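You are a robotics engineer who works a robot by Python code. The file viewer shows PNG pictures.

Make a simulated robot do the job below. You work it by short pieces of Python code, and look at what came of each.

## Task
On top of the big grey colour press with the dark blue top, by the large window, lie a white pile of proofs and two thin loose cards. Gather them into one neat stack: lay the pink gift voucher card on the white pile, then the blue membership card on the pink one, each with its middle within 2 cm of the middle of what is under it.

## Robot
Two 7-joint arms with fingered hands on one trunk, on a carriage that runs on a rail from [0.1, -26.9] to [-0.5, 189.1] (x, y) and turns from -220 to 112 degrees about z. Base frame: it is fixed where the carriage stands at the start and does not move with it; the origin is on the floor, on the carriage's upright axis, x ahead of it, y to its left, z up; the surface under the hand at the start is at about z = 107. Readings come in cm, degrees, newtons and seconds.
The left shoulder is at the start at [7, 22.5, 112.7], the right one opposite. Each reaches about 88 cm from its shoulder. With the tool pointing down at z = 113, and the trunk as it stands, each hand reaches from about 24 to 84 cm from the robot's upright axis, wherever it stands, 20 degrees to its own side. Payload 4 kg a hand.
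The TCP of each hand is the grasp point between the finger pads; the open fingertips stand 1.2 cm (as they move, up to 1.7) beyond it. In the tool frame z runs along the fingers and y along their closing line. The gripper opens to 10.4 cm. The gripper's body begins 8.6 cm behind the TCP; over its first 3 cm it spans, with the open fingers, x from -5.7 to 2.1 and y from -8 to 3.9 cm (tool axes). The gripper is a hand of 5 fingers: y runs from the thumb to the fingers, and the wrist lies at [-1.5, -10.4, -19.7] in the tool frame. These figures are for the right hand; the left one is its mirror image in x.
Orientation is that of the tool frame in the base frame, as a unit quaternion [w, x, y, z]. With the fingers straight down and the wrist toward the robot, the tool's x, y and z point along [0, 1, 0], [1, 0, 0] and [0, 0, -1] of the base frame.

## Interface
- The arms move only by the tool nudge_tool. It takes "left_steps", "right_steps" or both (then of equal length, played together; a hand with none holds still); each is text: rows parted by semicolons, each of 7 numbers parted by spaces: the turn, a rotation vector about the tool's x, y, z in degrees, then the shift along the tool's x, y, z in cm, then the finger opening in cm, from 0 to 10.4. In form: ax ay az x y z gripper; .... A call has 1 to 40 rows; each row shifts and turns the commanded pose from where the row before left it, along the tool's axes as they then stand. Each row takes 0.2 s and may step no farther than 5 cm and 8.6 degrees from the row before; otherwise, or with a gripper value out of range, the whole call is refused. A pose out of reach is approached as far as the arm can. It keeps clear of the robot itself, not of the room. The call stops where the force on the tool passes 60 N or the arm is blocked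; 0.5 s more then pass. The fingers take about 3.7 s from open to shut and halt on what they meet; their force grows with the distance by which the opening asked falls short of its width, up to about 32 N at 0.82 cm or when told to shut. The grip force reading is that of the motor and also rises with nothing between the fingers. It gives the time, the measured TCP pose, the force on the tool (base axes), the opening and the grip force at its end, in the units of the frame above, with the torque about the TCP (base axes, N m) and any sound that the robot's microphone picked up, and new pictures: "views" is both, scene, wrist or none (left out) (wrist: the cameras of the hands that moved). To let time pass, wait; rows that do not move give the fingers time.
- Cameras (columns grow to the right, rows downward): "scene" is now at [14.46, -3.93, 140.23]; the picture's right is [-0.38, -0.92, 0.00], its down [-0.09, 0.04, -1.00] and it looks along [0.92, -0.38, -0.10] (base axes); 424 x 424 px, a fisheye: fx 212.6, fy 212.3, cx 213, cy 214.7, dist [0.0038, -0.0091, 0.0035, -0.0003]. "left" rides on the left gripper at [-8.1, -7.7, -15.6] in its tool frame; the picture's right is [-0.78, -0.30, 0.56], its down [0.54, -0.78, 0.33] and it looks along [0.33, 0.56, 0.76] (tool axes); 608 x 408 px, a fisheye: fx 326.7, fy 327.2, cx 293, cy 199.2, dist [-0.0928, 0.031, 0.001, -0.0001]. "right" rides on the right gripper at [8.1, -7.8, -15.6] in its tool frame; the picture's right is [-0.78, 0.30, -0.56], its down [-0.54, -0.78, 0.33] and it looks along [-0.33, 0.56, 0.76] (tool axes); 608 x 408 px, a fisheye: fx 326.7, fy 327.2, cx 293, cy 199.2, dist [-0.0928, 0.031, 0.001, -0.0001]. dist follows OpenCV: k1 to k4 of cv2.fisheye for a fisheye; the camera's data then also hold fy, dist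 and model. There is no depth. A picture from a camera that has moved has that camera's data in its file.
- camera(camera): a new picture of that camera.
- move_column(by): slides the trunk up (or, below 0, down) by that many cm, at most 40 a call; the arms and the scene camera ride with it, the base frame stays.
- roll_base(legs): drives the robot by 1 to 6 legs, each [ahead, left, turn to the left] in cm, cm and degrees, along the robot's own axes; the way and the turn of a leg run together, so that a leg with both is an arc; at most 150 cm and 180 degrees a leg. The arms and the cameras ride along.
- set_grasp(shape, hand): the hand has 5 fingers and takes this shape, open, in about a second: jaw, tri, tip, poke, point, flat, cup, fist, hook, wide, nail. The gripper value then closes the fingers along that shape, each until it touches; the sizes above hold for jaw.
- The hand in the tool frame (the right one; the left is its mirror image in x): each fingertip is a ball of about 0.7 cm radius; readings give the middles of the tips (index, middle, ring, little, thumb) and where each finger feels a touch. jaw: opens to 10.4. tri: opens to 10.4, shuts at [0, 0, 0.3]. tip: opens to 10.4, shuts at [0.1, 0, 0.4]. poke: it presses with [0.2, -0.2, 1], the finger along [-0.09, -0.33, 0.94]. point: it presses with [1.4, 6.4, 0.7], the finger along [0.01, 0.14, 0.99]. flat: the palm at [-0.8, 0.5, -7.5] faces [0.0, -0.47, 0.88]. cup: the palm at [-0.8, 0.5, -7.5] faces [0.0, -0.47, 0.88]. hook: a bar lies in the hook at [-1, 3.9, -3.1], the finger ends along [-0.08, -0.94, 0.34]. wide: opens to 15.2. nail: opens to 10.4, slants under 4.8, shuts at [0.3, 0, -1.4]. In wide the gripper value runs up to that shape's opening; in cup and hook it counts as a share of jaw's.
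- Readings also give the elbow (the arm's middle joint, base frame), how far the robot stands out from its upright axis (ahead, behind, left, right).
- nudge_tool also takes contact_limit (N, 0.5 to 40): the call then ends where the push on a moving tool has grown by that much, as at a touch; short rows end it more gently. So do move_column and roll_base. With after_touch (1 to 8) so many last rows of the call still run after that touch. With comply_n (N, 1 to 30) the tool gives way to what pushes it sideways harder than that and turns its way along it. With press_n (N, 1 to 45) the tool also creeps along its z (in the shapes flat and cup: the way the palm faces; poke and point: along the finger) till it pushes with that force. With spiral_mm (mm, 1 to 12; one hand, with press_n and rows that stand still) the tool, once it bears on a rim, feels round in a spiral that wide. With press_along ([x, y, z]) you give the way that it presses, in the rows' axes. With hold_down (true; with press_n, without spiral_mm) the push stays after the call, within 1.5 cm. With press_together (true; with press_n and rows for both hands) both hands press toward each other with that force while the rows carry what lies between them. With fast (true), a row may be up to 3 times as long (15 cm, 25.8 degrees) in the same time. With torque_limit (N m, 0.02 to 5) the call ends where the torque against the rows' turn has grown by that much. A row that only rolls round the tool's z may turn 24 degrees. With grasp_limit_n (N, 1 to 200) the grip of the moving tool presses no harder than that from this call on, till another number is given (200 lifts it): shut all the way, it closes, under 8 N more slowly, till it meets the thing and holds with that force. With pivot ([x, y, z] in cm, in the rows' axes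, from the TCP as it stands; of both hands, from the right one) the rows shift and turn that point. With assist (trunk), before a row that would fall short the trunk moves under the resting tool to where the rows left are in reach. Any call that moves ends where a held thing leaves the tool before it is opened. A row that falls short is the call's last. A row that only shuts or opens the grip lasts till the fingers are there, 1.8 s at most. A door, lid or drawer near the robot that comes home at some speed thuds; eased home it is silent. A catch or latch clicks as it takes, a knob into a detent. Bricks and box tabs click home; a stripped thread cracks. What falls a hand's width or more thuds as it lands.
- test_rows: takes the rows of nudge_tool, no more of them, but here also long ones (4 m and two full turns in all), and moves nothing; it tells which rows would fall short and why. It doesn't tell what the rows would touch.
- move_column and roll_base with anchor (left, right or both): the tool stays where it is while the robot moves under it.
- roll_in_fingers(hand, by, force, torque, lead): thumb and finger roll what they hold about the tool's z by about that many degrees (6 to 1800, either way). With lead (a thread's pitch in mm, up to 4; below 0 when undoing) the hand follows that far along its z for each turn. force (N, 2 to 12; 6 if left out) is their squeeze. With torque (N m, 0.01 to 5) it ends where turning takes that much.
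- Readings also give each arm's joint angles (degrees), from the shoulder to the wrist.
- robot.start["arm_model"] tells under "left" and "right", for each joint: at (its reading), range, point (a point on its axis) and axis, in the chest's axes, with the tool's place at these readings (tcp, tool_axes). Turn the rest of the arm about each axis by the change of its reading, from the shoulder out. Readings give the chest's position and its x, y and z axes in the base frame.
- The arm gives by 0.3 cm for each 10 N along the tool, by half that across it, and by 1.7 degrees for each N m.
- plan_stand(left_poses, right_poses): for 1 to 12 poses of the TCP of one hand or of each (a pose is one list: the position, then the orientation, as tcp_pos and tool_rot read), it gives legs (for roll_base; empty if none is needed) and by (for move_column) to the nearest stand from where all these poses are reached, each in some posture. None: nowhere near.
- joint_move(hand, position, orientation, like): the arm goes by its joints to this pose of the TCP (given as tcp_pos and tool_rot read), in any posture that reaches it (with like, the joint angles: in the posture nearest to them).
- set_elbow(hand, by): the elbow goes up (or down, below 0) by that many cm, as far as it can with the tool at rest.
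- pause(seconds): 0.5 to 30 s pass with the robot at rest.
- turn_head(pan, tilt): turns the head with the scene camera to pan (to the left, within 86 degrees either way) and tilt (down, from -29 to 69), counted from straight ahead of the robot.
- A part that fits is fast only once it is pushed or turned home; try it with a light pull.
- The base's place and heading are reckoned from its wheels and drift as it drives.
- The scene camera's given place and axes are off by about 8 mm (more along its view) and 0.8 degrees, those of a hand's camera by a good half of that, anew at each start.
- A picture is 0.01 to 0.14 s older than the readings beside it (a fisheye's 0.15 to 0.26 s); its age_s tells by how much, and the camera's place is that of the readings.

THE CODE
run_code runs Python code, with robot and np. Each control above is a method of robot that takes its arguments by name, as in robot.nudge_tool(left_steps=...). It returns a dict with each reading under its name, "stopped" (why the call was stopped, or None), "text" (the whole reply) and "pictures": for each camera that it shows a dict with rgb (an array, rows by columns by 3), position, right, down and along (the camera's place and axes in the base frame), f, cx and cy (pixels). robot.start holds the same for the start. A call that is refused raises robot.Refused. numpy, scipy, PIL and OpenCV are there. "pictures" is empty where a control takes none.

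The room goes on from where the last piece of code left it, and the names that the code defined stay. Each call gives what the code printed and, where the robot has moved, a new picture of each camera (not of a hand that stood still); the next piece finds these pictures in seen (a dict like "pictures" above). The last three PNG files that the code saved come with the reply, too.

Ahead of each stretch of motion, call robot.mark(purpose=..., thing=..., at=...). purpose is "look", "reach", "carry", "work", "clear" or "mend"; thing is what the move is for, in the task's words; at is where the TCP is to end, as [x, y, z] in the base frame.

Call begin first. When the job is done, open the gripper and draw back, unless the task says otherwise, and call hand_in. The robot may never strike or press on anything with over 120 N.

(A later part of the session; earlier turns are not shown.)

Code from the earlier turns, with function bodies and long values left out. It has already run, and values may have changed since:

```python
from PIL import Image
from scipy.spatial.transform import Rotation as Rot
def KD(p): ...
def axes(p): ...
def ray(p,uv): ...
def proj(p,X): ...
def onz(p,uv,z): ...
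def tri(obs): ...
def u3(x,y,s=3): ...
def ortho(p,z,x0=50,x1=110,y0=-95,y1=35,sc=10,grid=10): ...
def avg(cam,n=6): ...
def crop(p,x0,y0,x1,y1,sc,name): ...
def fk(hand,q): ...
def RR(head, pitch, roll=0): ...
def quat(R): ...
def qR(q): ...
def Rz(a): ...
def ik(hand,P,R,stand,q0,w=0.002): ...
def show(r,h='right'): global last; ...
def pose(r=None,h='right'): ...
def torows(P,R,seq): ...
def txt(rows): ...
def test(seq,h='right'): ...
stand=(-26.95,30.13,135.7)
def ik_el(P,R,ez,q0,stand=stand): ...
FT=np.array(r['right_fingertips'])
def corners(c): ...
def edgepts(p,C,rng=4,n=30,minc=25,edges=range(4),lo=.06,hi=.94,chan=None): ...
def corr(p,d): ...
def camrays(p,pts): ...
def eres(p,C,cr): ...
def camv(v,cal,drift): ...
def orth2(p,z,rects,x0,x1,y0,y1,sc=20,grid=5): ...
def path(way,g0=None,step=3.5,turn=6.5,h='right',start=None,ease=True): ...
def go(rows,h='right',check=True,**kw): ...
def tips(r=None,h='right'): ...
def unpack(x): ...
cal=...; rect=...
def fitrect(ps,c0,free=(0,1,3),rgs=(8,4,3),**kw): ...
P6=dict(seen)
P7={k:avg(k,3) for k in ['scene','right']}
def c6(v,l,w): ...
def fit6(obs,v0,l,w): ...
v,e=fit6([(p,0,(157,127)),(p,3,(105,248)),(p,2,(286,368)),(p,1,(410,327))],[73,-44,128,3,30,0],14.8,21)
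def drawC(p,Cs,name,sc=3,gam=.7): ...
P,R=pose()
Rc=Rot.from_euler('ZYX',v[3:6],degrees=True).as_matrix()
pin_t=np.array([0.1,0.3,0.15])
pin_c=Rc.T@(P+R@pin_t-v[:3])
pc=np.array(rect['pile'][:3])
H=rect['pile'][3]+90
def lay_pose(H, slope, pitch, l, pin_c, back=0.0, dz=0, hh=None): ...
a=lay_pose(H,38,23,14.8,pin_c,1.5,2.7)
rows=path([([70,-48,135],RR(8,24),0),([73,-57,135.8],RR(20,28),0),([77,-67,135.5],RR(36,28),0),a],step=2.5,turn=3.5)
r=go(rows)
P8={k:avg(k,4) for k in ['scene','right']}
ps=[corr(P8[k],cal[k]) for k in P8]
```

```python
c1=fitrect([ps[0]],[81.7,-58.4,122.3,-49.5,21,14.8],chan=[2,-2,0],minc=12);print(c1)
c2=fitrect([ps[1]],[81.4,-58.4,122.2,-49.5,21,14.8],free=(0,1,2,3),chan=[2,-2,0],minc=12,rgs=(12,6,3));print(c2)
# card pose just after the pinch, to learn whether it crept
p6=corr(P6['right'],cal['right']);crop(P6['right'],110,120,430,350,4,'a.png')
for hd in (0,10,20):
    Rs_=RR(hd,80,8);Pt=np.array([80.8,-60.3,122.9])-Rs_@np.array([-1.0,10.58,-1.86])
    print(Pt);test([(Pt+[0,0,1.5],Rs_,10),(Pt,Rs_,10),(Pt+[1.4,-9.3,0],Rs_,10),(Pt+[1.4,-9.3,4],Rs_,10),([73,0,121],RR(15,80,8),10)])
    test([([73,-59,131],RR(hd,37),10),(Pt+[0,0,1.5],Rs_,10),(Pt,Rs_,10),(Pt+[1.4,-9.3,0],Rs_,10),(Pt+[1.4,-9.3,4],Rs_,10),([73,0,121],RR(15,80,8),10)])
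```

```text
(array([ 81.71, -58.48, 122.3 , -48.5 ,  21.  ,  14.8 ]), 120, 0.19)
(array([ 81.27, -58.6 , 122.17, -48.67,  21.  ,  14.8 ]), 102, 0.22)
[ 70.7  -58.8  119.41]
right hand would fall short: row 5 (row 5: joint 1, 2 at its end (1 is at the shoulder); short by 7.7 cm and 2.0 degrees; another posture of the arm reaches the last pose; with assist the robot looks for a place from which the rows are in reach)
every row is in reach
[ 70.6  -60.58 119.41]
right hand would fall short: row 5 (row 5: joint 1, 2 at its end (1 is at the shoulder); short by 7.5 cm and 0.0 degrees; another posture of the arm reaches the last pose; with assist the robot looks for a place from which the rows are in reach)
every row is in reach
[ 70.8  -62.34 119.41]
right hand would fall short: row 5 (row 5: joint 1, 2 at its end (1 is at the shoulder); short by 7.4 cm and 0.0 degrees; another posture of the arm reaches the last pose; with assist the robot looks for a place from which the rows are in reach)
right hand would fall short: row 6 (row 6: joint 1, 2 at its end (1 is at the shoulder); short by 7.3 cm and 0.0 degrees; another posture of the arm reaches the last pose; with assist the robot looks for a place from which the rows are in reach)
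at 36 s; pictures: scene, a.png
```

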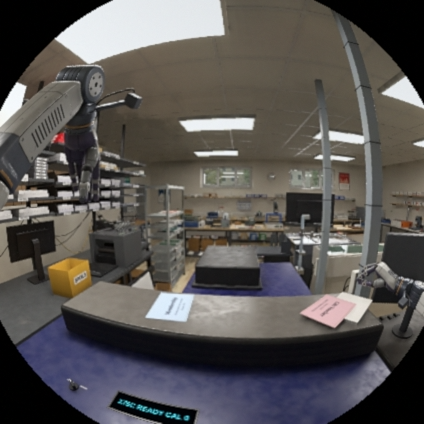

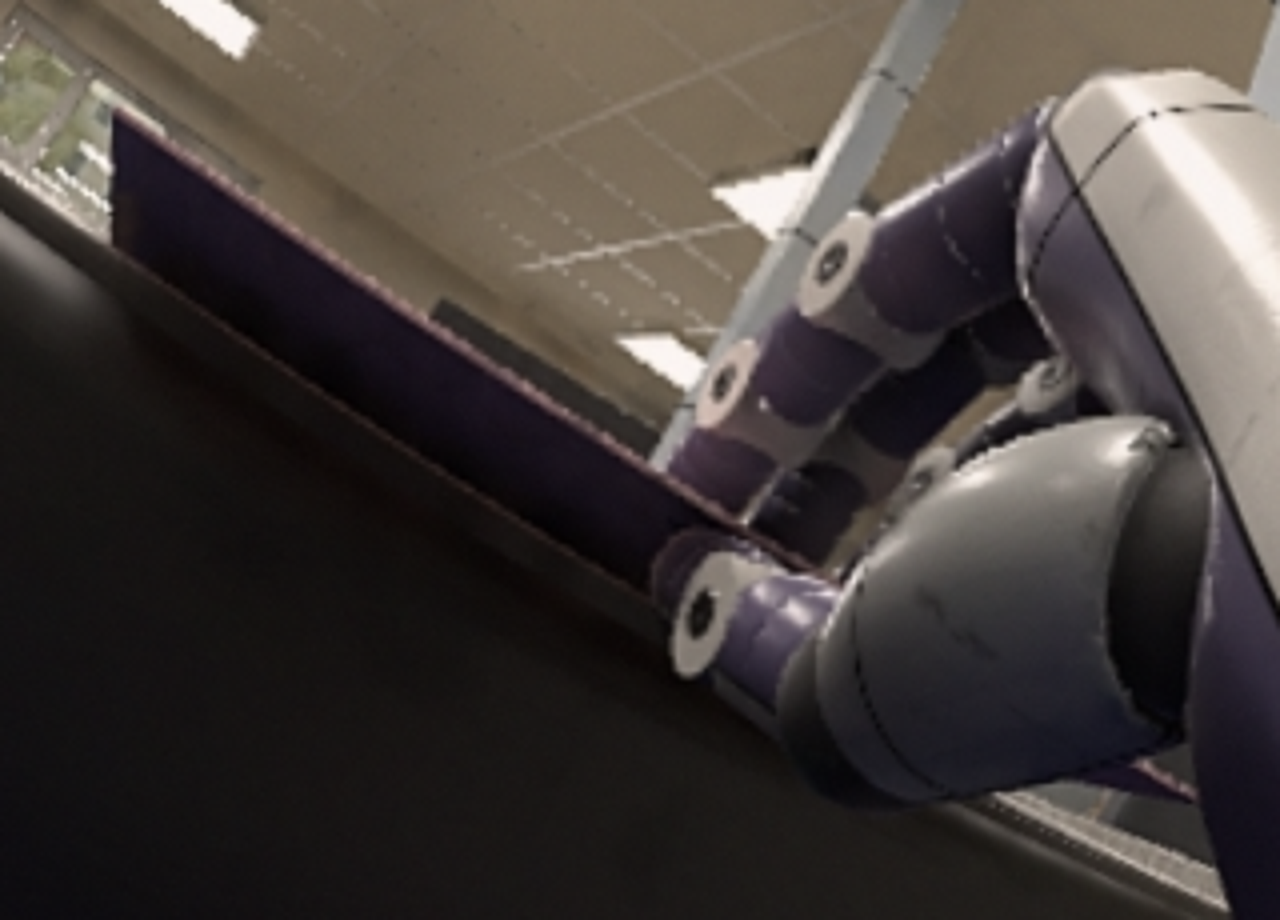

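```python
Rs_=RR(5,80,8);FM=np.array([-1.0,10.58,-1.86]);Pt=np.array([80.8,-61,122.75])-Rs_@FM
robot.mark(purpose='mend',thing='pink gift voucher card',at=Pt.round(1).tolist())
r=robot.set_grasp(shape='flat',hand='right');show(r)
r=go(path([([73,-60,131],RR(5,37),10.4),(Pt+[0,0,1.3],Rs_,10.4)],step=3,turn=6));print(tips())
```

```text
stopped None t 37.2
  tcp_pos [76.36, -66.08, 135.75]
  tool_rot [0.24, 0.4, 0.758, 0.456]
  force [-0.8, 0.2, -0.2]
  moment [0.0, -0.03, 0.01]
  finger_gap 9.59
  finger_force 0.1
  fingertips [[1.11, 9.38, -2.25], [-1.04, 10.02, -1.3], [-3.34, 9.36, -1.79], [-5.84, 7.08, -3.02], [4.51, 5.45, -4.57]]
  joint angles [106.9, 107.4, -98.7, 72.6, 0.6, 38.8, 87.6]
  elbow [27.39, -75.21, 132.79]
  chest [0.0, -26.83, 135.48] [0.19, -26.8, 30.3]
stopped None t 40.8
  tcp_pos [70.82, -60.45, 120.49]
  tool_rot [0.006, 0.677, 0.728, 0.112]
  force [-0.1, 0.9, -0.5]
  moment [0.03, 0.0, 0.0]
  finger_gap 0.01
  finger_force 0.1
  fingertips [[1.22, 9.78, -2.46], [-1.09, 10.1, -1.41], [-3.29, 9.71, -2.48], [-5.48, 7.5, -3.6], [4.02, 5.61, -4.64]]
  joint angles [-11.0, 138.7, -48.7, 98.8, 69.7, 17.1, 80.9]
  elbow [34.5, -60.38, 159.5]
  chest [0.04, -26.76, 135.65] [0.2, -26.81, 30.3]
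  + right joints allow a turn about the tool's z of [190.0, -360.0]
[[ 79.94 -59.05 124.74]
 [ 80.62 -61.15 123.44]
 [ 80.25 -63.5  124.1 ]
 [ 78.08 -65.97 124.5 ]
 [ 75.26 -56.87 126.55]]
at 41 s; pictures: scene, right
```

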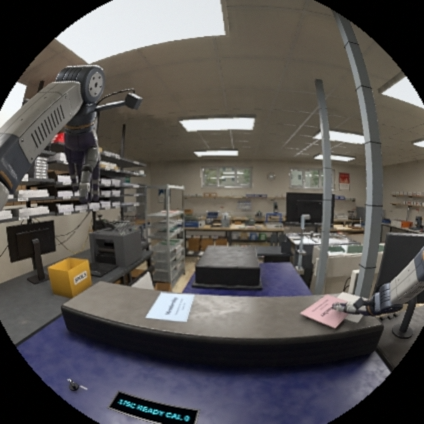

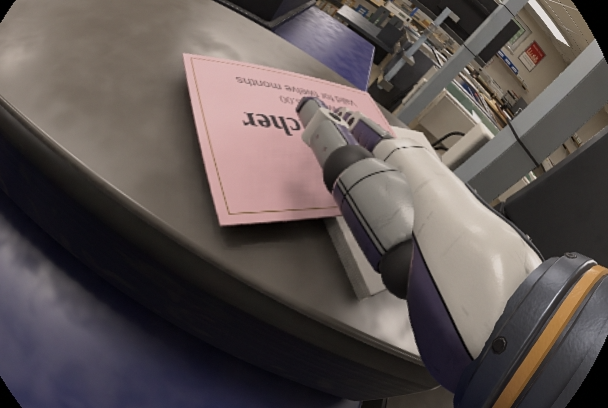

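```python
P,R=pose()
r=go(torows(P,R,[(P+[0,0,-d],R,10.4) for d in (.4,.7,.95,1.15,1.3,1.45,1.6)]),contact_limit=1.8);print(tips())
P9={k:avg(k,3) for k in ['scene','right']};p=corr(P9['right'],cal['right'])
c2=fitrect([p],[81.5,-58.5,122.2,-48.6,21,14.8],free=(0,1,2,3),chan=[2,-2,0],minc=12,rgs=(12,6,3));print(c2)
Image.fromarray(orth2(p,c2[0][2],[rect['pile'],c2[0]],62,100,-85,-40,25)).save('a.png')
```

```text
stopped stopped in row 4 (right hand): the force on the tool changed by as much as was asked; the commanded pose now lies on the row's line, as far along as the tool got t 42.1
  tcp_pos [70.73, -60.26, 119.81]
  tool_rot [0.008, 0.676, 0.728, 0.113]
  force [0.5, -0.1, 1.4]
  moment [0.0, -0.04, 0.01]
  finger_gap 0.01
  finger_force 0.0
  fingertips [[1.22, 9.78, -2.46], [-1.1, 10.21, -1.49], [-3.29, 9.71, -2.48], [-5.48, 7.5, -3.6], [4.02, 5.61, -4.64]]
  joint angles [-10.9, 137.6, -48.5, 99.1, 72.1, 16.4, 77.7]
  elbow [34.59, -60.78, 158.85]
  chest [-0.01, -26.73, 135.55] [0.19, -26.8, 30.3]
  + right_touch [None, [-1.24, 10.09, -0.94], None, None, None]
  + right joints allow a turn about the tool's z of [190.0, -360.0]
  + stopped in row 4 (right hand) the force on the tool changed by as much as was asked; the commanded pose now lies on the row's line, as far along as the tool got
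[[ 79.83 -58.85 124.09]
 [ 80.61 -60.96 122.9 ]
 [ 80.15 -63.3  123.46]
 [ 77.98 -65.77 123.86]
 [ 75.13 -56.67 125.88]]
(array([ 81.53, -58.52, 122.41, -48.86,  21.  ,  14.8 ]), 85, 0.13)
at 42 s; pictures: scene, right, a.png
```

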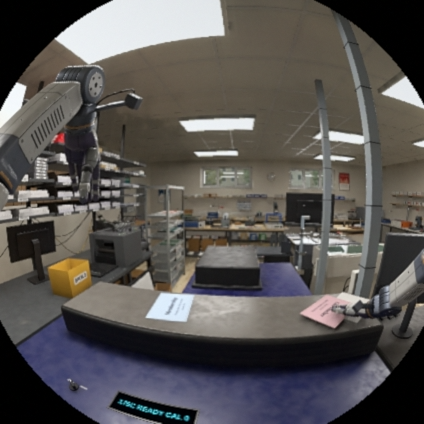

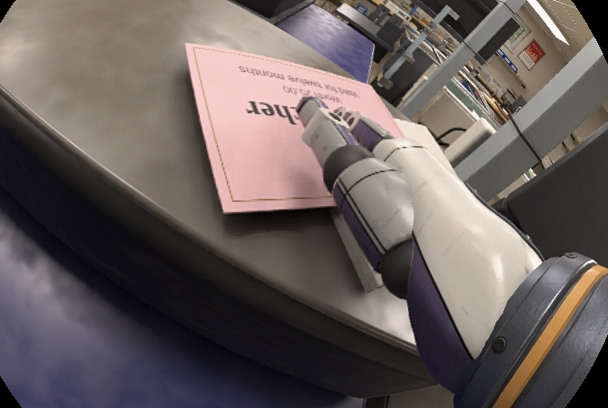

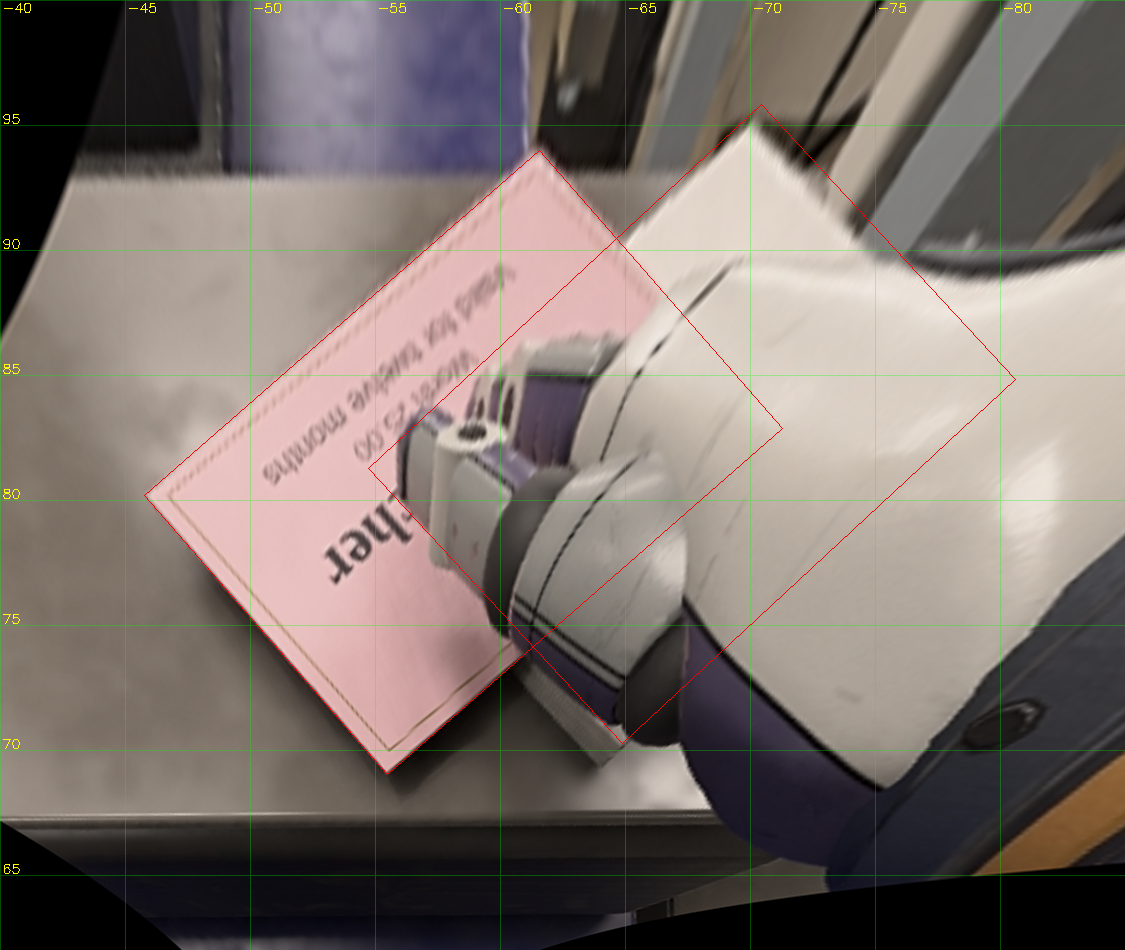

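```python
P,R=pose();t=tips()[1];R2=Rz(1.5)@R;T=t+[1.3,-9.05,0]+Rz(1.5)@(P-t)
robot.mark(purpose='mend',thing='pink gift voucher card',at=T.round(1).tolist())
r=go(path([(T,R2,10.4)],step=1.0),press_n=2.5,press_along=(R.T@[0,0,-1]).round(3).tolist());print(tips())
P10={k:avg(k,3) for k in ['scene','right']};p=corr(P10['right'],cal['right'])
Image.fromarray(np.hstack([orth2(corr(P10[k],cal[k]),122.35,[rect['pile']],62,100,-85,-48,20) for k in P10])).save('a.png')
```

```text
stopped None t 44.9
  tcp_pos [71.96, -69.59, 119.14]
  tool_rot [0.008, 0.665, 0.738, 0.114]
  force [0.1, -0.3, 0.8]
  moment [-0.03, -0.08, 0.03]
  finger_gap 0.01
  finger_force 0.1
  fingertips [[1.22, 9.78, -2.46], [-1.07, 10.75, -2.02], [-3.29, 9.71, -2.48], [-5.48, 7.5, -3.6], [4.02, 5.61, -4.64]]
  joint angles [-17.5, 132.1, -56.6, 81.9, 62.5, 33.3, 87.1]
  elbow [36.98, -61.79, 155.67]
  chest [-0.06, -26.74, 135.55] [0.19, -26.8, 30.3]
  + right_touch [None, [-1.1, 10.55, -1.43], None, None, None]
  + right joints allow a turn about the tool's z of [40.0, -70.0]
[[ 81.   -67.9  123.46]
 [ 82.29 -70.   122.88]
 [ 81.45 -72.35 122.83]
 [ 79.35 -74.88 123.22]
 [ 76.23 -65.87 125.22]]
at 45 s; pictures: scene, right, a.png
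```

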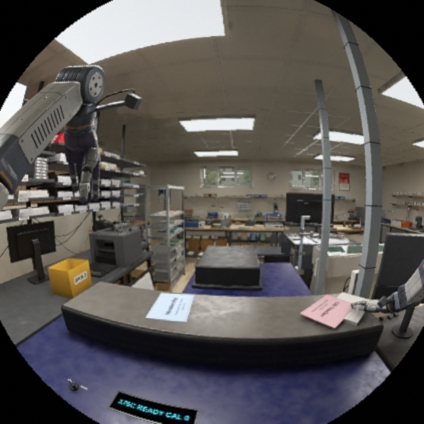

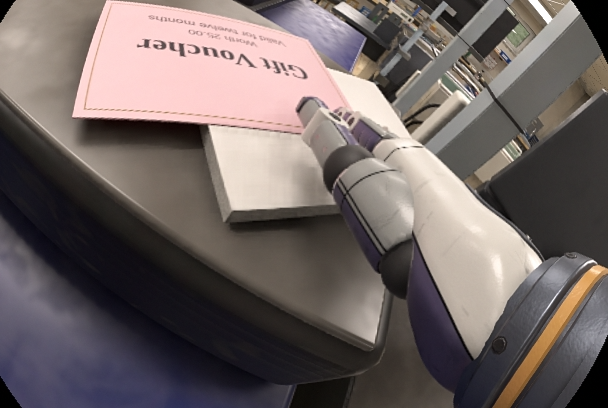

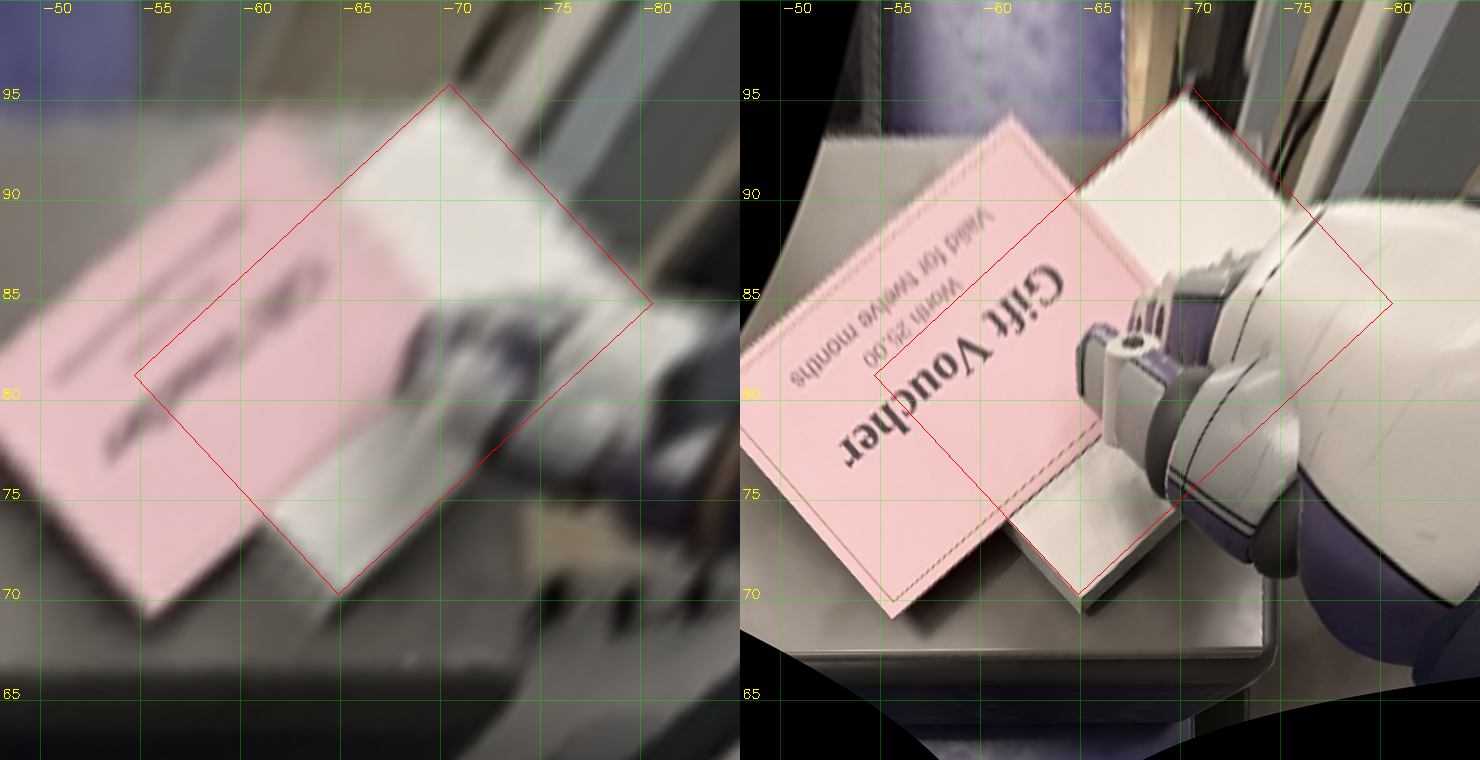

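```python
cp=fitrect([p],c2[0],free=(0,1,2,3),chan=[2,-2,0],minc=12,rgs=(8,4,3));print(cp,corners(cp[0]))
cq=fitrect([p],[83.0,-67.55,cp[0][2]-.1,-47.2,21,14.8],free=(0,1,3),minc=15,rgs=(6,3,2));print(cq,corners(cq[0]))
def vpose(c,hd,fing=(-1.1,5.95,.4),th=(0,-5.9,.2),rf=.65,rt=.75,z=122.05,pitch=89):
    R=RR(hd,pitch);u=Rz(c[3])@[1,0,0];w=Rz(c[3])@[0,1,0];o=np.array([c[0],c[1],0]);F=R@fing;T=R@th
    P=o+w*(c[5]/2+rf-w@F)+u*(-c[4]/2-rt-u@T);P[2]=z-min(F[2],T[2]);return P,R
A,Rv=vpose(cp[0],0);B,_=vpose(cq[0],1.5);print(A,B)
robot.mark(purpose='mend',thing='pink gift voucher card',at=(A+[0,1.5,0]).round(1).tolist())
P,R=pose()
test([(P+[0,0,2],R,10.4),(A+[-2,0,4],Rv,10.4),(A+[0,1.5,0],Rv,10.4),(B,RR(1.5,89),10.4)])
```

```text
(array([ 81.46, -58.66, 122.41, -48.57,  21.  ,  14.8 ]), 96, 0.3) [[ 80.07 -45.89 122.41]
 [ 68.97 -55.68 122.41]
 [ 82.86 -71.43 122.41]
 [ 93.96 -61.64 122.41]]
(array([ 82.7 , -67.63, 122.31, -46.58,  21.  ,  14.8 ]), 50, 0.26) [[ 80.86 -54.92 122.31]
 [ 70.11 -65.09 122.31]
 [ 84.54 -80.34 122.31]
 [ 95.29 -70.17 122.31]]
[ 79.84 -50.3  122.35] [ 80.84 -59.33 122.35]
right hand would fall short: row 2, 3 (row 2: joint 2, 7 at its end (1 is at the shoulder); short by 2.2 cm and 2.0 degrees; another posture of the arm reaches the last pose; with assist the robot looks for a place from which the rows are in reach)
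at 45 s; pictures: scene
```

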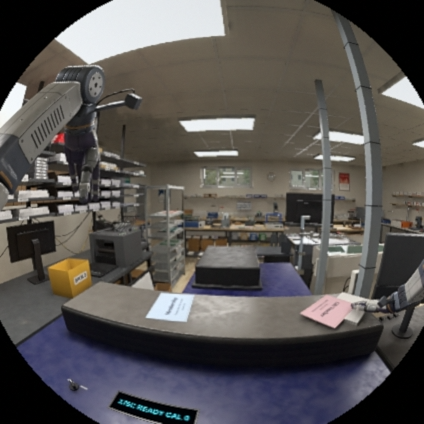

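```python
for via in [([71,-64,125],RR(-15,78)),([69,-62,125],RR(-5,75)),([72,-60,125],RR(-10,80)),([72,-58,125],RR(0,72))]:
    test([(P+[0,0,2],R,10.4),(*via,10.4),(A+[-2,0,4],Rv,10.4),(A+[0,1.5,0],Rv,10.4),(B,RR(1.5,89),10.4),(B+[0,2,5],RR(1.5,89),10.4),([73,0,123],RR(15,80,8),10)])
def world(p): return p@Rz(stand[1]).T+[0.1,stand[0],stand[2]]
q0=np.array(last['right_joint angles']);q1,e,_=ik_el(P+[0,1,6],R,158,q0);print(q1,e)
for ez in (128,133):
    q2,e,pts=ik_el(A+[0,1.5,6],Rv,ez,np.array([45,64,-26,101,39,-83,48.]));print(q2,e,pts[3])
    for t in np.linspace(0,1,9):
        pp,rr,pts=fk('right',q1+(q2-q1)*t);print(world(pp),world(pp+FT@rr.T)[:,2].min().round(1),world(pts[3]),world(pts[5]))
```

```text
right hand would fall short: row 7 (row 7: joint 1, 2 at its end (1 is at the shoulder); short by 8.4 cm and 2.0 degrees; another posture of the arm reaches the last pose; with assist the robot looks for a place from which the rows are in reach)
right hand would fall short: row 7 (row 7: joint 1, 2 at its end (1 is at the shoulder); short by 8.4 cm and 2.0 degrees; another posture of the arm reaches the last pose; with assist the robot looks for a place from which the rows are in reach)
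right hand would fall short: row 2, 3, 4, 7 (row 2: joint 2 at its end (1 is at the shoulder); short by 1.4 cm and 3.0 degrees; another posture of the arm reaches the last pose; with assist the robot looks for a place from which the rows are in reach)
right hand would fall short: row 7 (row 7: joint 1, 2 at its end (1 is at the shoulder); short by 8.4 cm and 2.0 degrees; another posture of the arm reaches the last pose; with assist the robot looks for a place from which the rows are in reach)
[ -4.37 134.03 -54.63  82.98  36.07  28.74 108.64] 3.391405333739636e-14
[ 57.93  59.63 -14.    78.93  42.24 -95.17  20.13] 5.4649833063559887e-11 [ 45.88 -60.04 128.  ]
[ 71.93 -68.59 125.14] 128.4 [ 32.77 -63.58 158.  ] [ 58.65 -74.11 142.28]
[ 76.48 -69.37 124.37] 129.3 [ 32.1  -67.7  153.86] [ 59.95 -73.18 138.95]
[ 80.21 -69.57 124.17] 130.1 [ 32.14 -70.57 149.05] [ 61.7  -71.08 136.64]
[ 82.89 -69.05 124.17] 130.5 [ 32.97 -72.06 143.98] [ 63.66 -68.11 135.57]
[ 84.47 -67.49 124.15] 130.5 [ 34.6  -72.13 139.05] [ 65.6  -64.61 135.82]
[ 84.98 -64.6  124.19] 130.2 [ 36.92 -70.82 134.68] [ 67.28 -60.85 137.34]
[ 84.43 -60.29 124.63] 129.5 [ 39.75 -68.24 131.21] [ 68.5  -57.11 140.01]
[ 82.74 -54.81 125.91] 129.3 [ 42.83 -64.57 128.93] [ 69.11 -53.55 143.61]
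[ 79.81 -48.8  128.35] 130.1 [ 45.85 -60.04 128.  ] [ 69.02 -50.3  147.9 ]
[ 71.06  70.29 -41.31  78.93  57.06 -85.49  28.33] 6.824100963309887e-11 [ 44.14 -63.91 133.  ]
[ 71.93 -68.59 125.14] 128.4 [ 32.77 -63.58 158.  ] [ 58.65 -74.11 142.28]
[ 75.46 -71.14 124.94] 129.7 [ 31.33 -67.71 154.45] [ 58.86 -74.59 139.53]
[ 78.21 -72.78 124.32] 129.8 [ 30.76 -70.7  150.18] [ 59.88 -73.73 137.11]
[ 80.27 -72.96 123.27] 129.0 [ 31.16 -72.45 145.61] [ 61.57 -71.62 135.47]
[ 81.77 -71.25 122.13] 127.7 [ 32.54 -72.92 141.21] [ 63.68 -68.44 134.98]
[ 82.7  -67.53 121.52] 126.6 [ 34.79 -72.16 137.41] [ 65.87 -64.43 135.92]
[ 82.89 -62.06 122.09] 126.2 [ 37.67 -70.27 134.6 ] [ 67.76 -59.87 138.43]
[ 82.03 -55.51 124.33] 127.3 [ 40.9  -67.45 133.07] [ 68.94 -55.06 142.47]
[ 79.81 -48.8  128.35] 130.1 [ 44.11 -63.91 133.  ] [ 69.02 -50.3  147.9 ]
at 45 s; pictures: scene
```

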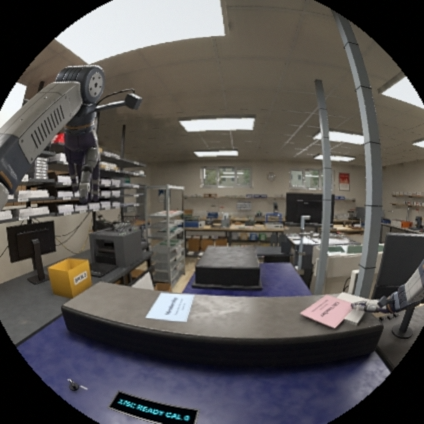

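```python
r=go(path([(P+[0,0,1.5],R,10.4),(P+[0,1,6],R,10.4)],step=2.5))
r=robot.joint_move(hand='right',position=(A+[0,1.5,6]).tolist(),orientation=quat(Rv),like=[58,60,-14,79,42,-95,20]);show(r)
r=robot.set_grasp(shape='tri',hand='right');show(r);print(tips())
```

```text
stopped None t 46.3
  tcp_pos [72.02, -68.61, 125.09]
  tool_rot [0.006, 0.666, 0.738, 0.113]
  force [-0.7, -0.6, -0.8]
  moment [0.0, 0.01, 0.01]
  finger_gap 0.01
  finger_force 0.1
  fingertips [[1.22, 9.78, -2.46], [-1.09, 10.57, -1.88], [-3.29, 9.71, -2.48], [-5.48, 7.5, -3.6], [4.02, 5.61, -4.64]]
  joint angles [-17.0, 139.9, -59.2, 82.5, 60.0, 37.7, 95.2]
  elbow [36.16, -58.69, 159.26]
  chest [-0.05, -26.74, 135.55] [0.19, -26.8, 30.3]
  + right joints allow a turn about the tool's z of [30.0, -80.0]
stopped None t 50.5
  tcp_pos [79.79, -48.77, 128.43]
  tool_rot [0.006, 0.708, 0.706, 0.005]
  force [0.5, 0.4, -1.1]
  moment [0.04, 0.01, -0.03]
  finger_gap 0.01
  finger_force 0.1
  fingertips [[1.22, 9.78, -2.46], [-1.09, 10.57, -1.88], [-3.29, 9.71, -2.48], [-5.48, 7.5, -3.6], [4.02, 5.61, -4.64]]
  joint angles [59.5, 62.0, -18.5, 78.7, 45.4, -93.4, 22.0]
  elbow [45.54, -60.65, 128.94]
  chest [0.04, -26.93, 135.64] [0.19, -26.81, 30.3]
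stopped None t 51.4
  tcp_pos [79.81, -48.77, 128.4]
  tool_rot [0.006, 0.708, 0.706, 0.005]
  force [0.1, 0.1, 1.0]
  moment [0.04, 0.02, -0.03]
  finger_gap 9.93
  finger_force 0.1
  fingertips [[0.87, 5.79, 0.26], [-0.89, 6.14, 0.32], [-2.46, -0.73, -5.18], [-3.73, -0.9, -5.61], [0.73, -5.42, 0.44]]
  joint angles [59.5, 62.1, -18.6, 78.8, 45.4, -93.4, 22.0]
  elbow [45.54, -60.65, 128.94]
  chest [0.07, -26.9, 135.64] [0.19, -26.8, 30.3]
[[ 85.61 -47.92 128.23]
 [ 85.95 -49.68 128.18]
 [ 78.99 -51.22 133.57]
 [ 78.81 -52.49 134.  ]
 [ 74.4  -48.03 127.87]]
at 51 s; pictures: scene, right
```

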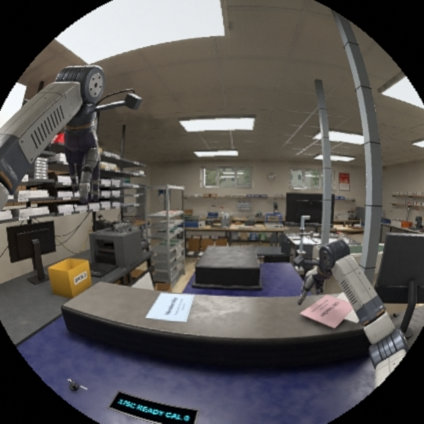

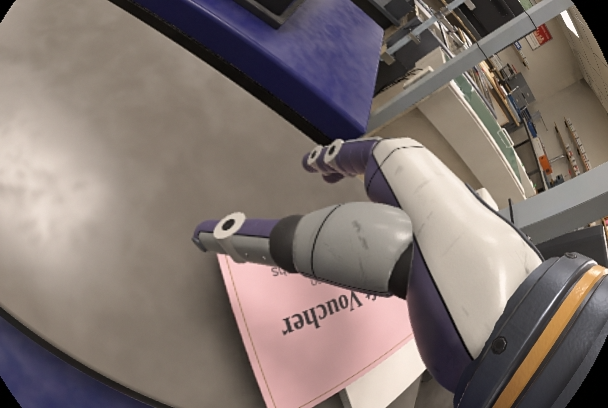

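```python
r=go(path([(A+[0,1.3,0],Rv,10.4)],step=1.5),contact_limit=4);print(tips())
P11={k:avg(k,3) for k in ['scene','right']};p=corr(P11['right'],cal['right'])
Image.fromarray(orth2(p,122.35,[cp[0],cq[0]],62,100,-85,-40,25)).save('a.png')
def rel(c,X): return (np.array(X)-np.array(c[:3]))@Rz(c[3])
print(rel(cp[0],tips()))
```

```text
stopped None t 54.2
  tcp_pos [79.93, -49.0, 122.32]
  tool_rot [0.006, 0.708, 0.706, 0.005]
  force [0.1, -0.1, -0.2]
  moment [-0.02, -0.01, 0.01]
  finger_gap 9.72
  finger_force 0.1
  fingertips [[0.96, 5.88, 0.26], [-0.93, 5.84, 0.4], [-2.52, -0.68, -5.57], [-3.7, -0.8, -6.21], [-0.07, -6.04, 0.28]]
  joint angles [47.9, 63.8, -15.9, 81.4, 46.8, -85.9, 25.1]
  elbow [43.68, -62.61, 126.68]
  chest [0.07, -26.91, 135.64] [0.19, -26.8, 30.3]
  + right joints allow a turn about the tool's z of [110.0, -90.0]
[[ 85.82 -48.06 122.15]
 [ 85.77 -49.95 122.01]
 [ 79.16 -51.51 127.88]
 [ 79.02 -52.69 128.52]
 [ 73.89 -49.05 121.95]]
[[ -5.07  10.28  -0.26]
 [ -3.68   9.    -0.4 ]
 [ -6.89   3.     5.47]
 [ -6.09   2.12   6.11]
 [-12.21   0.68  -0.47]]
at 58 s; pictures: scene, right, a.png
```

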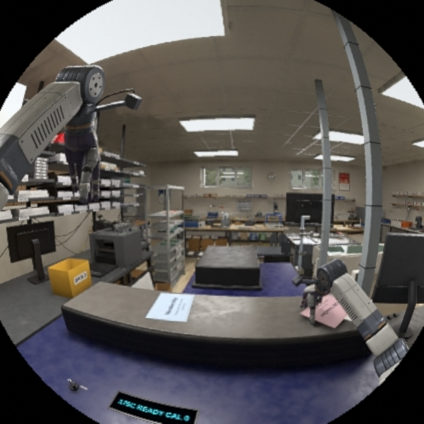

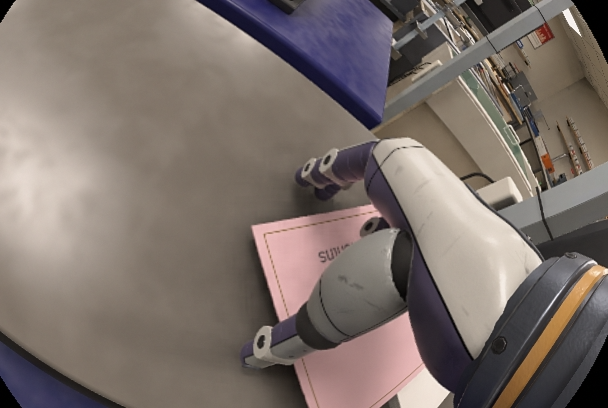

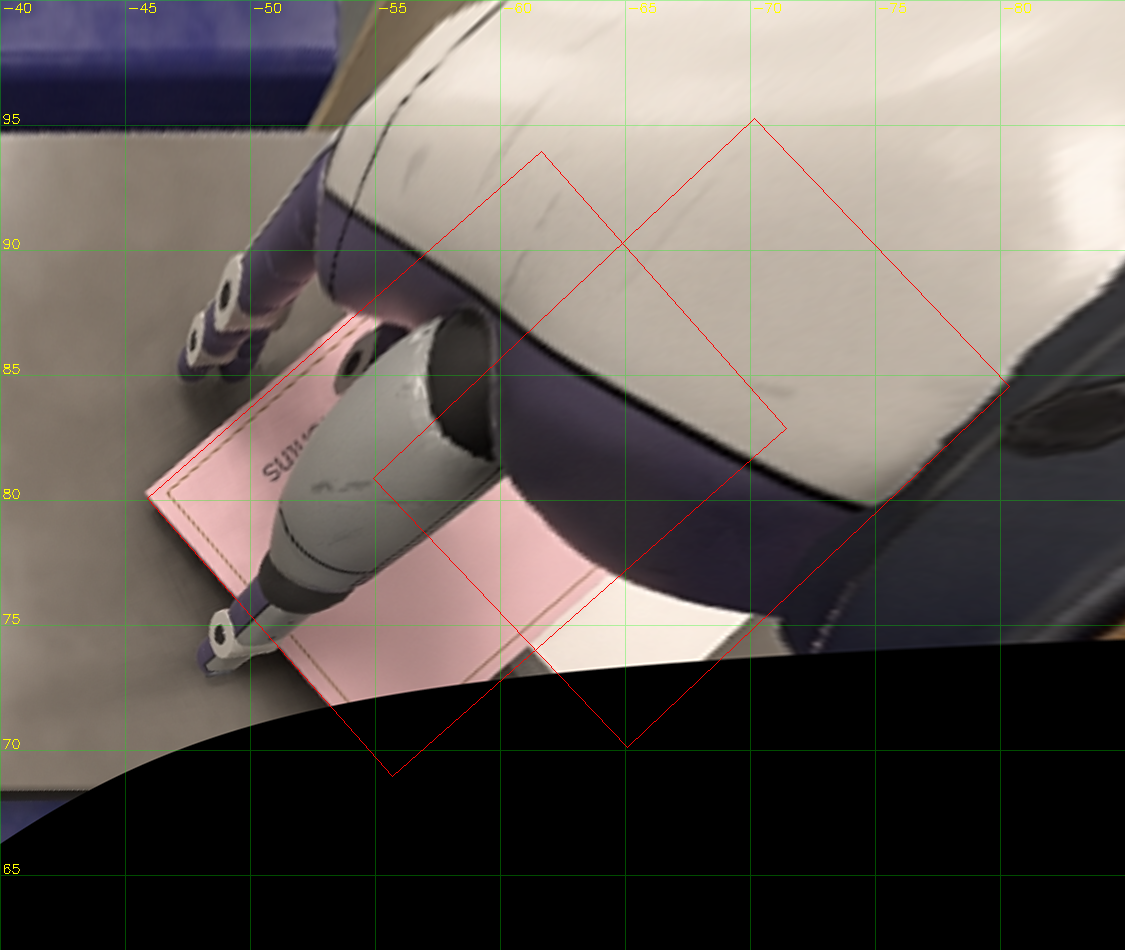

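```python
pile=np.array([82.85,-67.55,122.2,-47.0,21,14.8])
ft=np.array(last['right_fingertips'])
B,Rb=vpose(pile,1.5,fing=ft[1],th=ft[4],rf=.6,rt=.7,z=122.0);print(B)
robot.mark(purpose='mend',thing='pink gift voucher card',at=B.round(1).tolist())
r=go(path([(B,Rb,10.4)],step=.6),contact_limit=3);print(rel(pile,tips()))
P12={k:avg(k,3) for k in ['scene','right']}
Image.fromarray(np.hstack([orth2(corr(P12[k],cal[k]),122.35,[pile],62,100,-85,-45,20) for k in P12])).save('a.png')
```

```text
[ 81.   -59.35 122.39]
stopped None t 63.3
  tcp_pos [80.99, -59.42, 122.31]
  tool_rot [0.009, 0.695, 0.719, 0.009]
  force [-0.1, -0.3, 0.6]
  moment [0.0, 0.01, 0.0]
  finger_gap 9.72
  finger_force 0.0
  fingertips [[0.96, 5.88, 0.26], [-0.93, 5.84, 0.4], [-2.52, -0.68, -5.57], [-3.7, -0.8, -6.21], [-0.07, -6.04, 0.28]]
  joint angles [41.7, 71.3, -9.0, 70.7, 56.2, -78.1, 10.1]
  elbow [41.44, -66.11, 128.54]
  chest [0.07, -26.9, 135.64] [0.19, -26.8, 30.3]
  + right joints allow a turn about the tool's z of [110.0, -60.0]
[[ -4.07   9.25  -0.  ]
 [ -2.67   7.98  -0.14]
 [ -5.86   1.91   5.66]
 [ -5.06   1.03   6.3 ]
 [-11.12  -0.41  -0.32]]
at 67 s; pictures: scene, right, a.png
```

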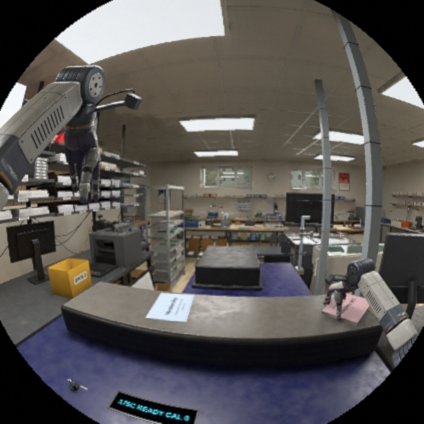

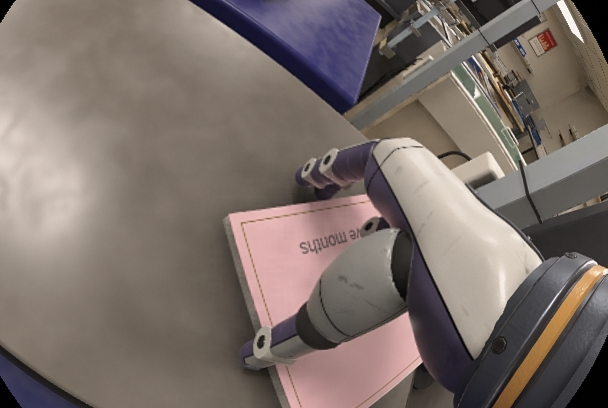

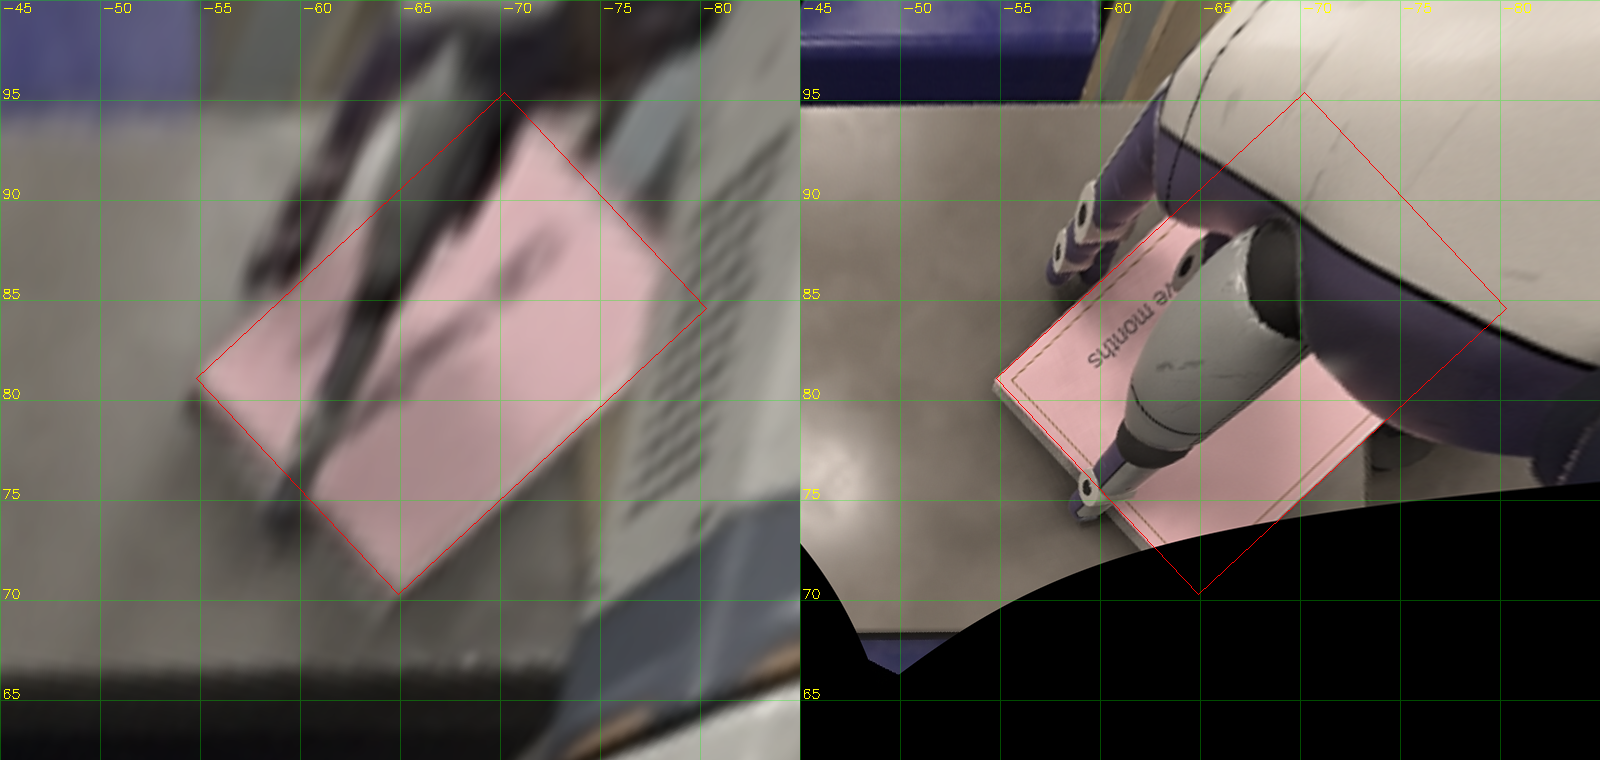

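```python
# index joints of the shut hand in the tool frame
p7=corr(P7['right'],cal['right']);P7p=np.array([67.89,-43.9,131.59]);R7=qR([0.396,0.565,0.591,0.418])
def intool(uv,xx):
    o=R7.T@(p7['position']-P7p);d=R7.T@ray(p7,uv);return o+d*(xx-o[0])/d[0]
print('DIP',intool(u3(870,652),1.35),'PIP',intool(u3(950,562),1.6),'knuckle top',intool(u3(1150,415),1.8),'thumb IP',intool(u3(855,815),.9))
def RU(head,pitch): return RR(head,pitch)@np.diag([-1,-1,1])
Rs_=RR(18,80,8);Pt=np.array([84.6,2.4,121.6])-Rs_@FM;print(Pt)
P,R=pose();D=np.array([-11.3,-27,0])
test([(P+[0,1.5,1],R,10),(P+[-1,8,5],R,10),(Pt+[0,0,2],Rs_,10),(Pt,Rs_,10),(Pt+D,Rs_,10),(Pt+D+[0,0,8],Rs_,10)])
q=np.array([58,60,-14,79,42,-95,20.])
for PP,RRr in [(Pt,Rs_),(Pt+D,Rs_),(Pt+D+[0,0,8],Rs_)]:
    q,e,pts=ik_el(PP,RRr,128,q);print(q.round(0),round(e,2),pts[3],pts[5])
q[6]-=180
for PP,RRr in [([59,-26,128],RU(5,14)),([59,-26,121],RU(5,14)),([64.5,-26,121],RU(5,10)),([66,-26,126],RU(5,10)),([73,-45,126],RU(-22,10)),([77,-61,127],RU(-47,10)),([77,-61,124],RU(-47,40)),([73,-57,126],RU(-47,45))]:
    q,e,pts=ik_el(PP,RRr,130,q);print(q.round(0),round(e,2),pts[3],pts[5])
```

```text
DIP [ 1.35  2.08 -0.54] PIP [ 1.6   3.08 -2.98] knuckle top [ 1.8   3.5  -8.04] thumb IP [ 0.9  -1.47 -1.43]
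[ 74.53   0.71 118.11]
every row is in reach
[ 75.  20. -61.  66.  34. -70.  56.] 0.0 [ 49.87 -35.72 128.  ] [ 62.72  -7.27 135.34]
[ 49.  69. -44. 123.  45. -74.  64.] 0.0 [ 42.84 -64.28 128.  ] [ 51.42 -34.27 135.34]
[ 56.  64. -34. 121.  53. -87.  57.] 0.0 [ 44.84 -61.65 128.  ] [ 51.42 -34.27 143.34]
[  72.   52.  -54.  131.   53. -115.  -96.] 0.0 [ 48.97 -54.54 130.  ] [ 42.31 -25.95 142.9 ]
[  71.   57.  -69.  133.   47. -104.  -90.] 0.0 [ 47.97 -56.96 130.  ] [ 42.31 -25.95 135.9 ]
[ 71.  58. -70. 125.  41. -96. -96.] 0.0 [ 47.59 -57.75 130.  ] [ 46.82 -26.04 134.71]
[  71.   56.  -60.  122.   44. -102. -103.] 0.0 [ 48.13 -56.6  130.  ] [ 48.32 -26.04 139.71]
[  58.   70.  -44.  112.   41. -102. -103.] 0.0 [ 43.39 -64.25 130.  ] [ 57.23 -37.01 139.71]
[  52.   72.  -33.   91.   34. -104. -105.] 0.0 [ 42.2  -65.62 130.  ] [ 66.08 -47.09 140.71]
[  61.   65.  -26.   69.   50. -113. -118.] 0.0 [ 45.06 -62.04 130.  ] [ 72.36 -53.83 144.68]
[  61.   65.  -24.   77.   57. -122. -110.] 0.0 [ 44.98 -62.16 130.  ] [ 69.61 -51.17 147.33]
at 69 s; pictures: scene
```

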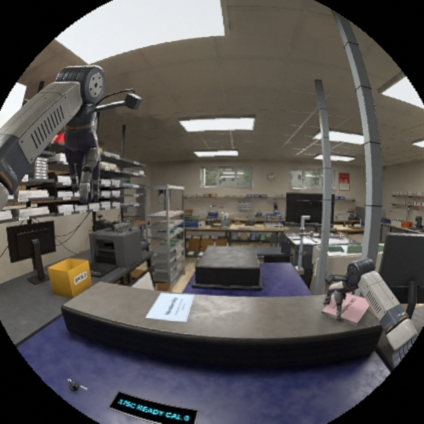

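```python
robot.mark(purpose='reach',thing='blue membership card',at=Pt.round(1).tolist())
P,R=pose()
r=go(path([(P+[0,1.6,.3],R,10.4),(P+[-.5,8,4],R,10.4),([77,-25,128],RR(10,84,4),10.4),(Pt+[0,0,6.5],Rs_,10.4)],step=3.8))
r=robot.set_grasp(shape='flat',hand='right')
show(r)
r=go(path([(Pt+[0,0,1.3],Rs_,10.4)],step=2.5));print(tips())
P13={k:avg(k,3) for k in ['scene','right','left']}
Image.fromarray(orth2(corr(P13['scene'],cal['scene']),122.35,[pile],62,100,-85,-45,20)).save('a.png')
Image.fromarray(P13['left']['rgb']).resize((1216,816),Image.BICUBIC).save('b.png')
```

```text
stopped None t 73.9
  tcp_pos [74.55, 0.61, 124.83]
  tool_rot [-0.008, 0.589, 0.8, 0.113]
  force [0.6, 0.0, 0.0]
  moment [0.02, -0.01, 0.01]
  finger_gap 9.72
  finger_force 0.0
  fingertips [[0.96, 5.88, 0.26], [-0.93, 5.84, 0.4], [-2.52, -0.68, -5.57], [-3.7, -0.8, -6.21], [-0.07, -6.04, 0.28]]
  joint angles [72.9, 13.0, -40.2, 64.6, 23.4, -80.1, 43.6]
  elbow [48.48, -32.18, 127.24]
  chest [0.05, -26.89, 135.55] [0.19, -26.8, 30.3]
  + right joints allow a turn about the tool's z of [60.0, -80.0]
stopped None t 75.2
  tcp_pos [74.56, 0.63, 124.82]
  tool_rot [-0.009, 0.588, 0.8, 0.113]
  force [0.4, 0.6, -0.3]
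  moment [0.02, -0.01, 0.0]
  finger_gap 9.6
  finger_force 0.0
  fingertips [[1.15, 9.39, -2.21], [-1.11, 10.18, -1.51], [-3.22, 8.94, -1.75], [-5.59, 7.0, -2.99], [4.59, 5.23, -4.42]]
  joint angles [72.9, 13.0, -40.2, 64.6, 23.4, -80.1, 43.6]
  elbow [48.48, -32.18, 127.24]
  chest [0.06, -26.87, 135.55] [0.19, -26.8, 30.3]
stopped None t 76.5
  tcp_pos [74.55, 0.81, 119.28]
  tool_rot [-0.005, 0.588, 0.801, 0.111]
  force [-0.8, -0.3, -0.1]
  moment [0.02, 0.0, 0.02]
  finger_gap 9.6
  finger_force 0.0
  fingertips [[1.11, 9.55, -2.51], [-1.11, 10.63, -1.94], [-3.28, 9.94, -2.51], [-5.37, 7.28, -3.32], [4.03, 5.6, -4.73]]
  joint angles [67.6, 13.4, -41.1, 65.5, 20.9, -76.1, 45.1]
  elbow [47.93, -32.65, 124.57]
  chest [0.06, -26.88, 135.55] [0.19, -26.81, 30.3]
  + right joints allow a turn about the tool's z of [60.0, -80.0]
[[ 82.91   4.1  123.52]
 [ 84.68   2.42 122.85]
 [ 84.63   0.08 122.98]
 [ 82.67  -2.79 123.03]
 [ 78.01   5.32 125.41]]
at 76 s; pictures: scene, right, a.png, b.png
```

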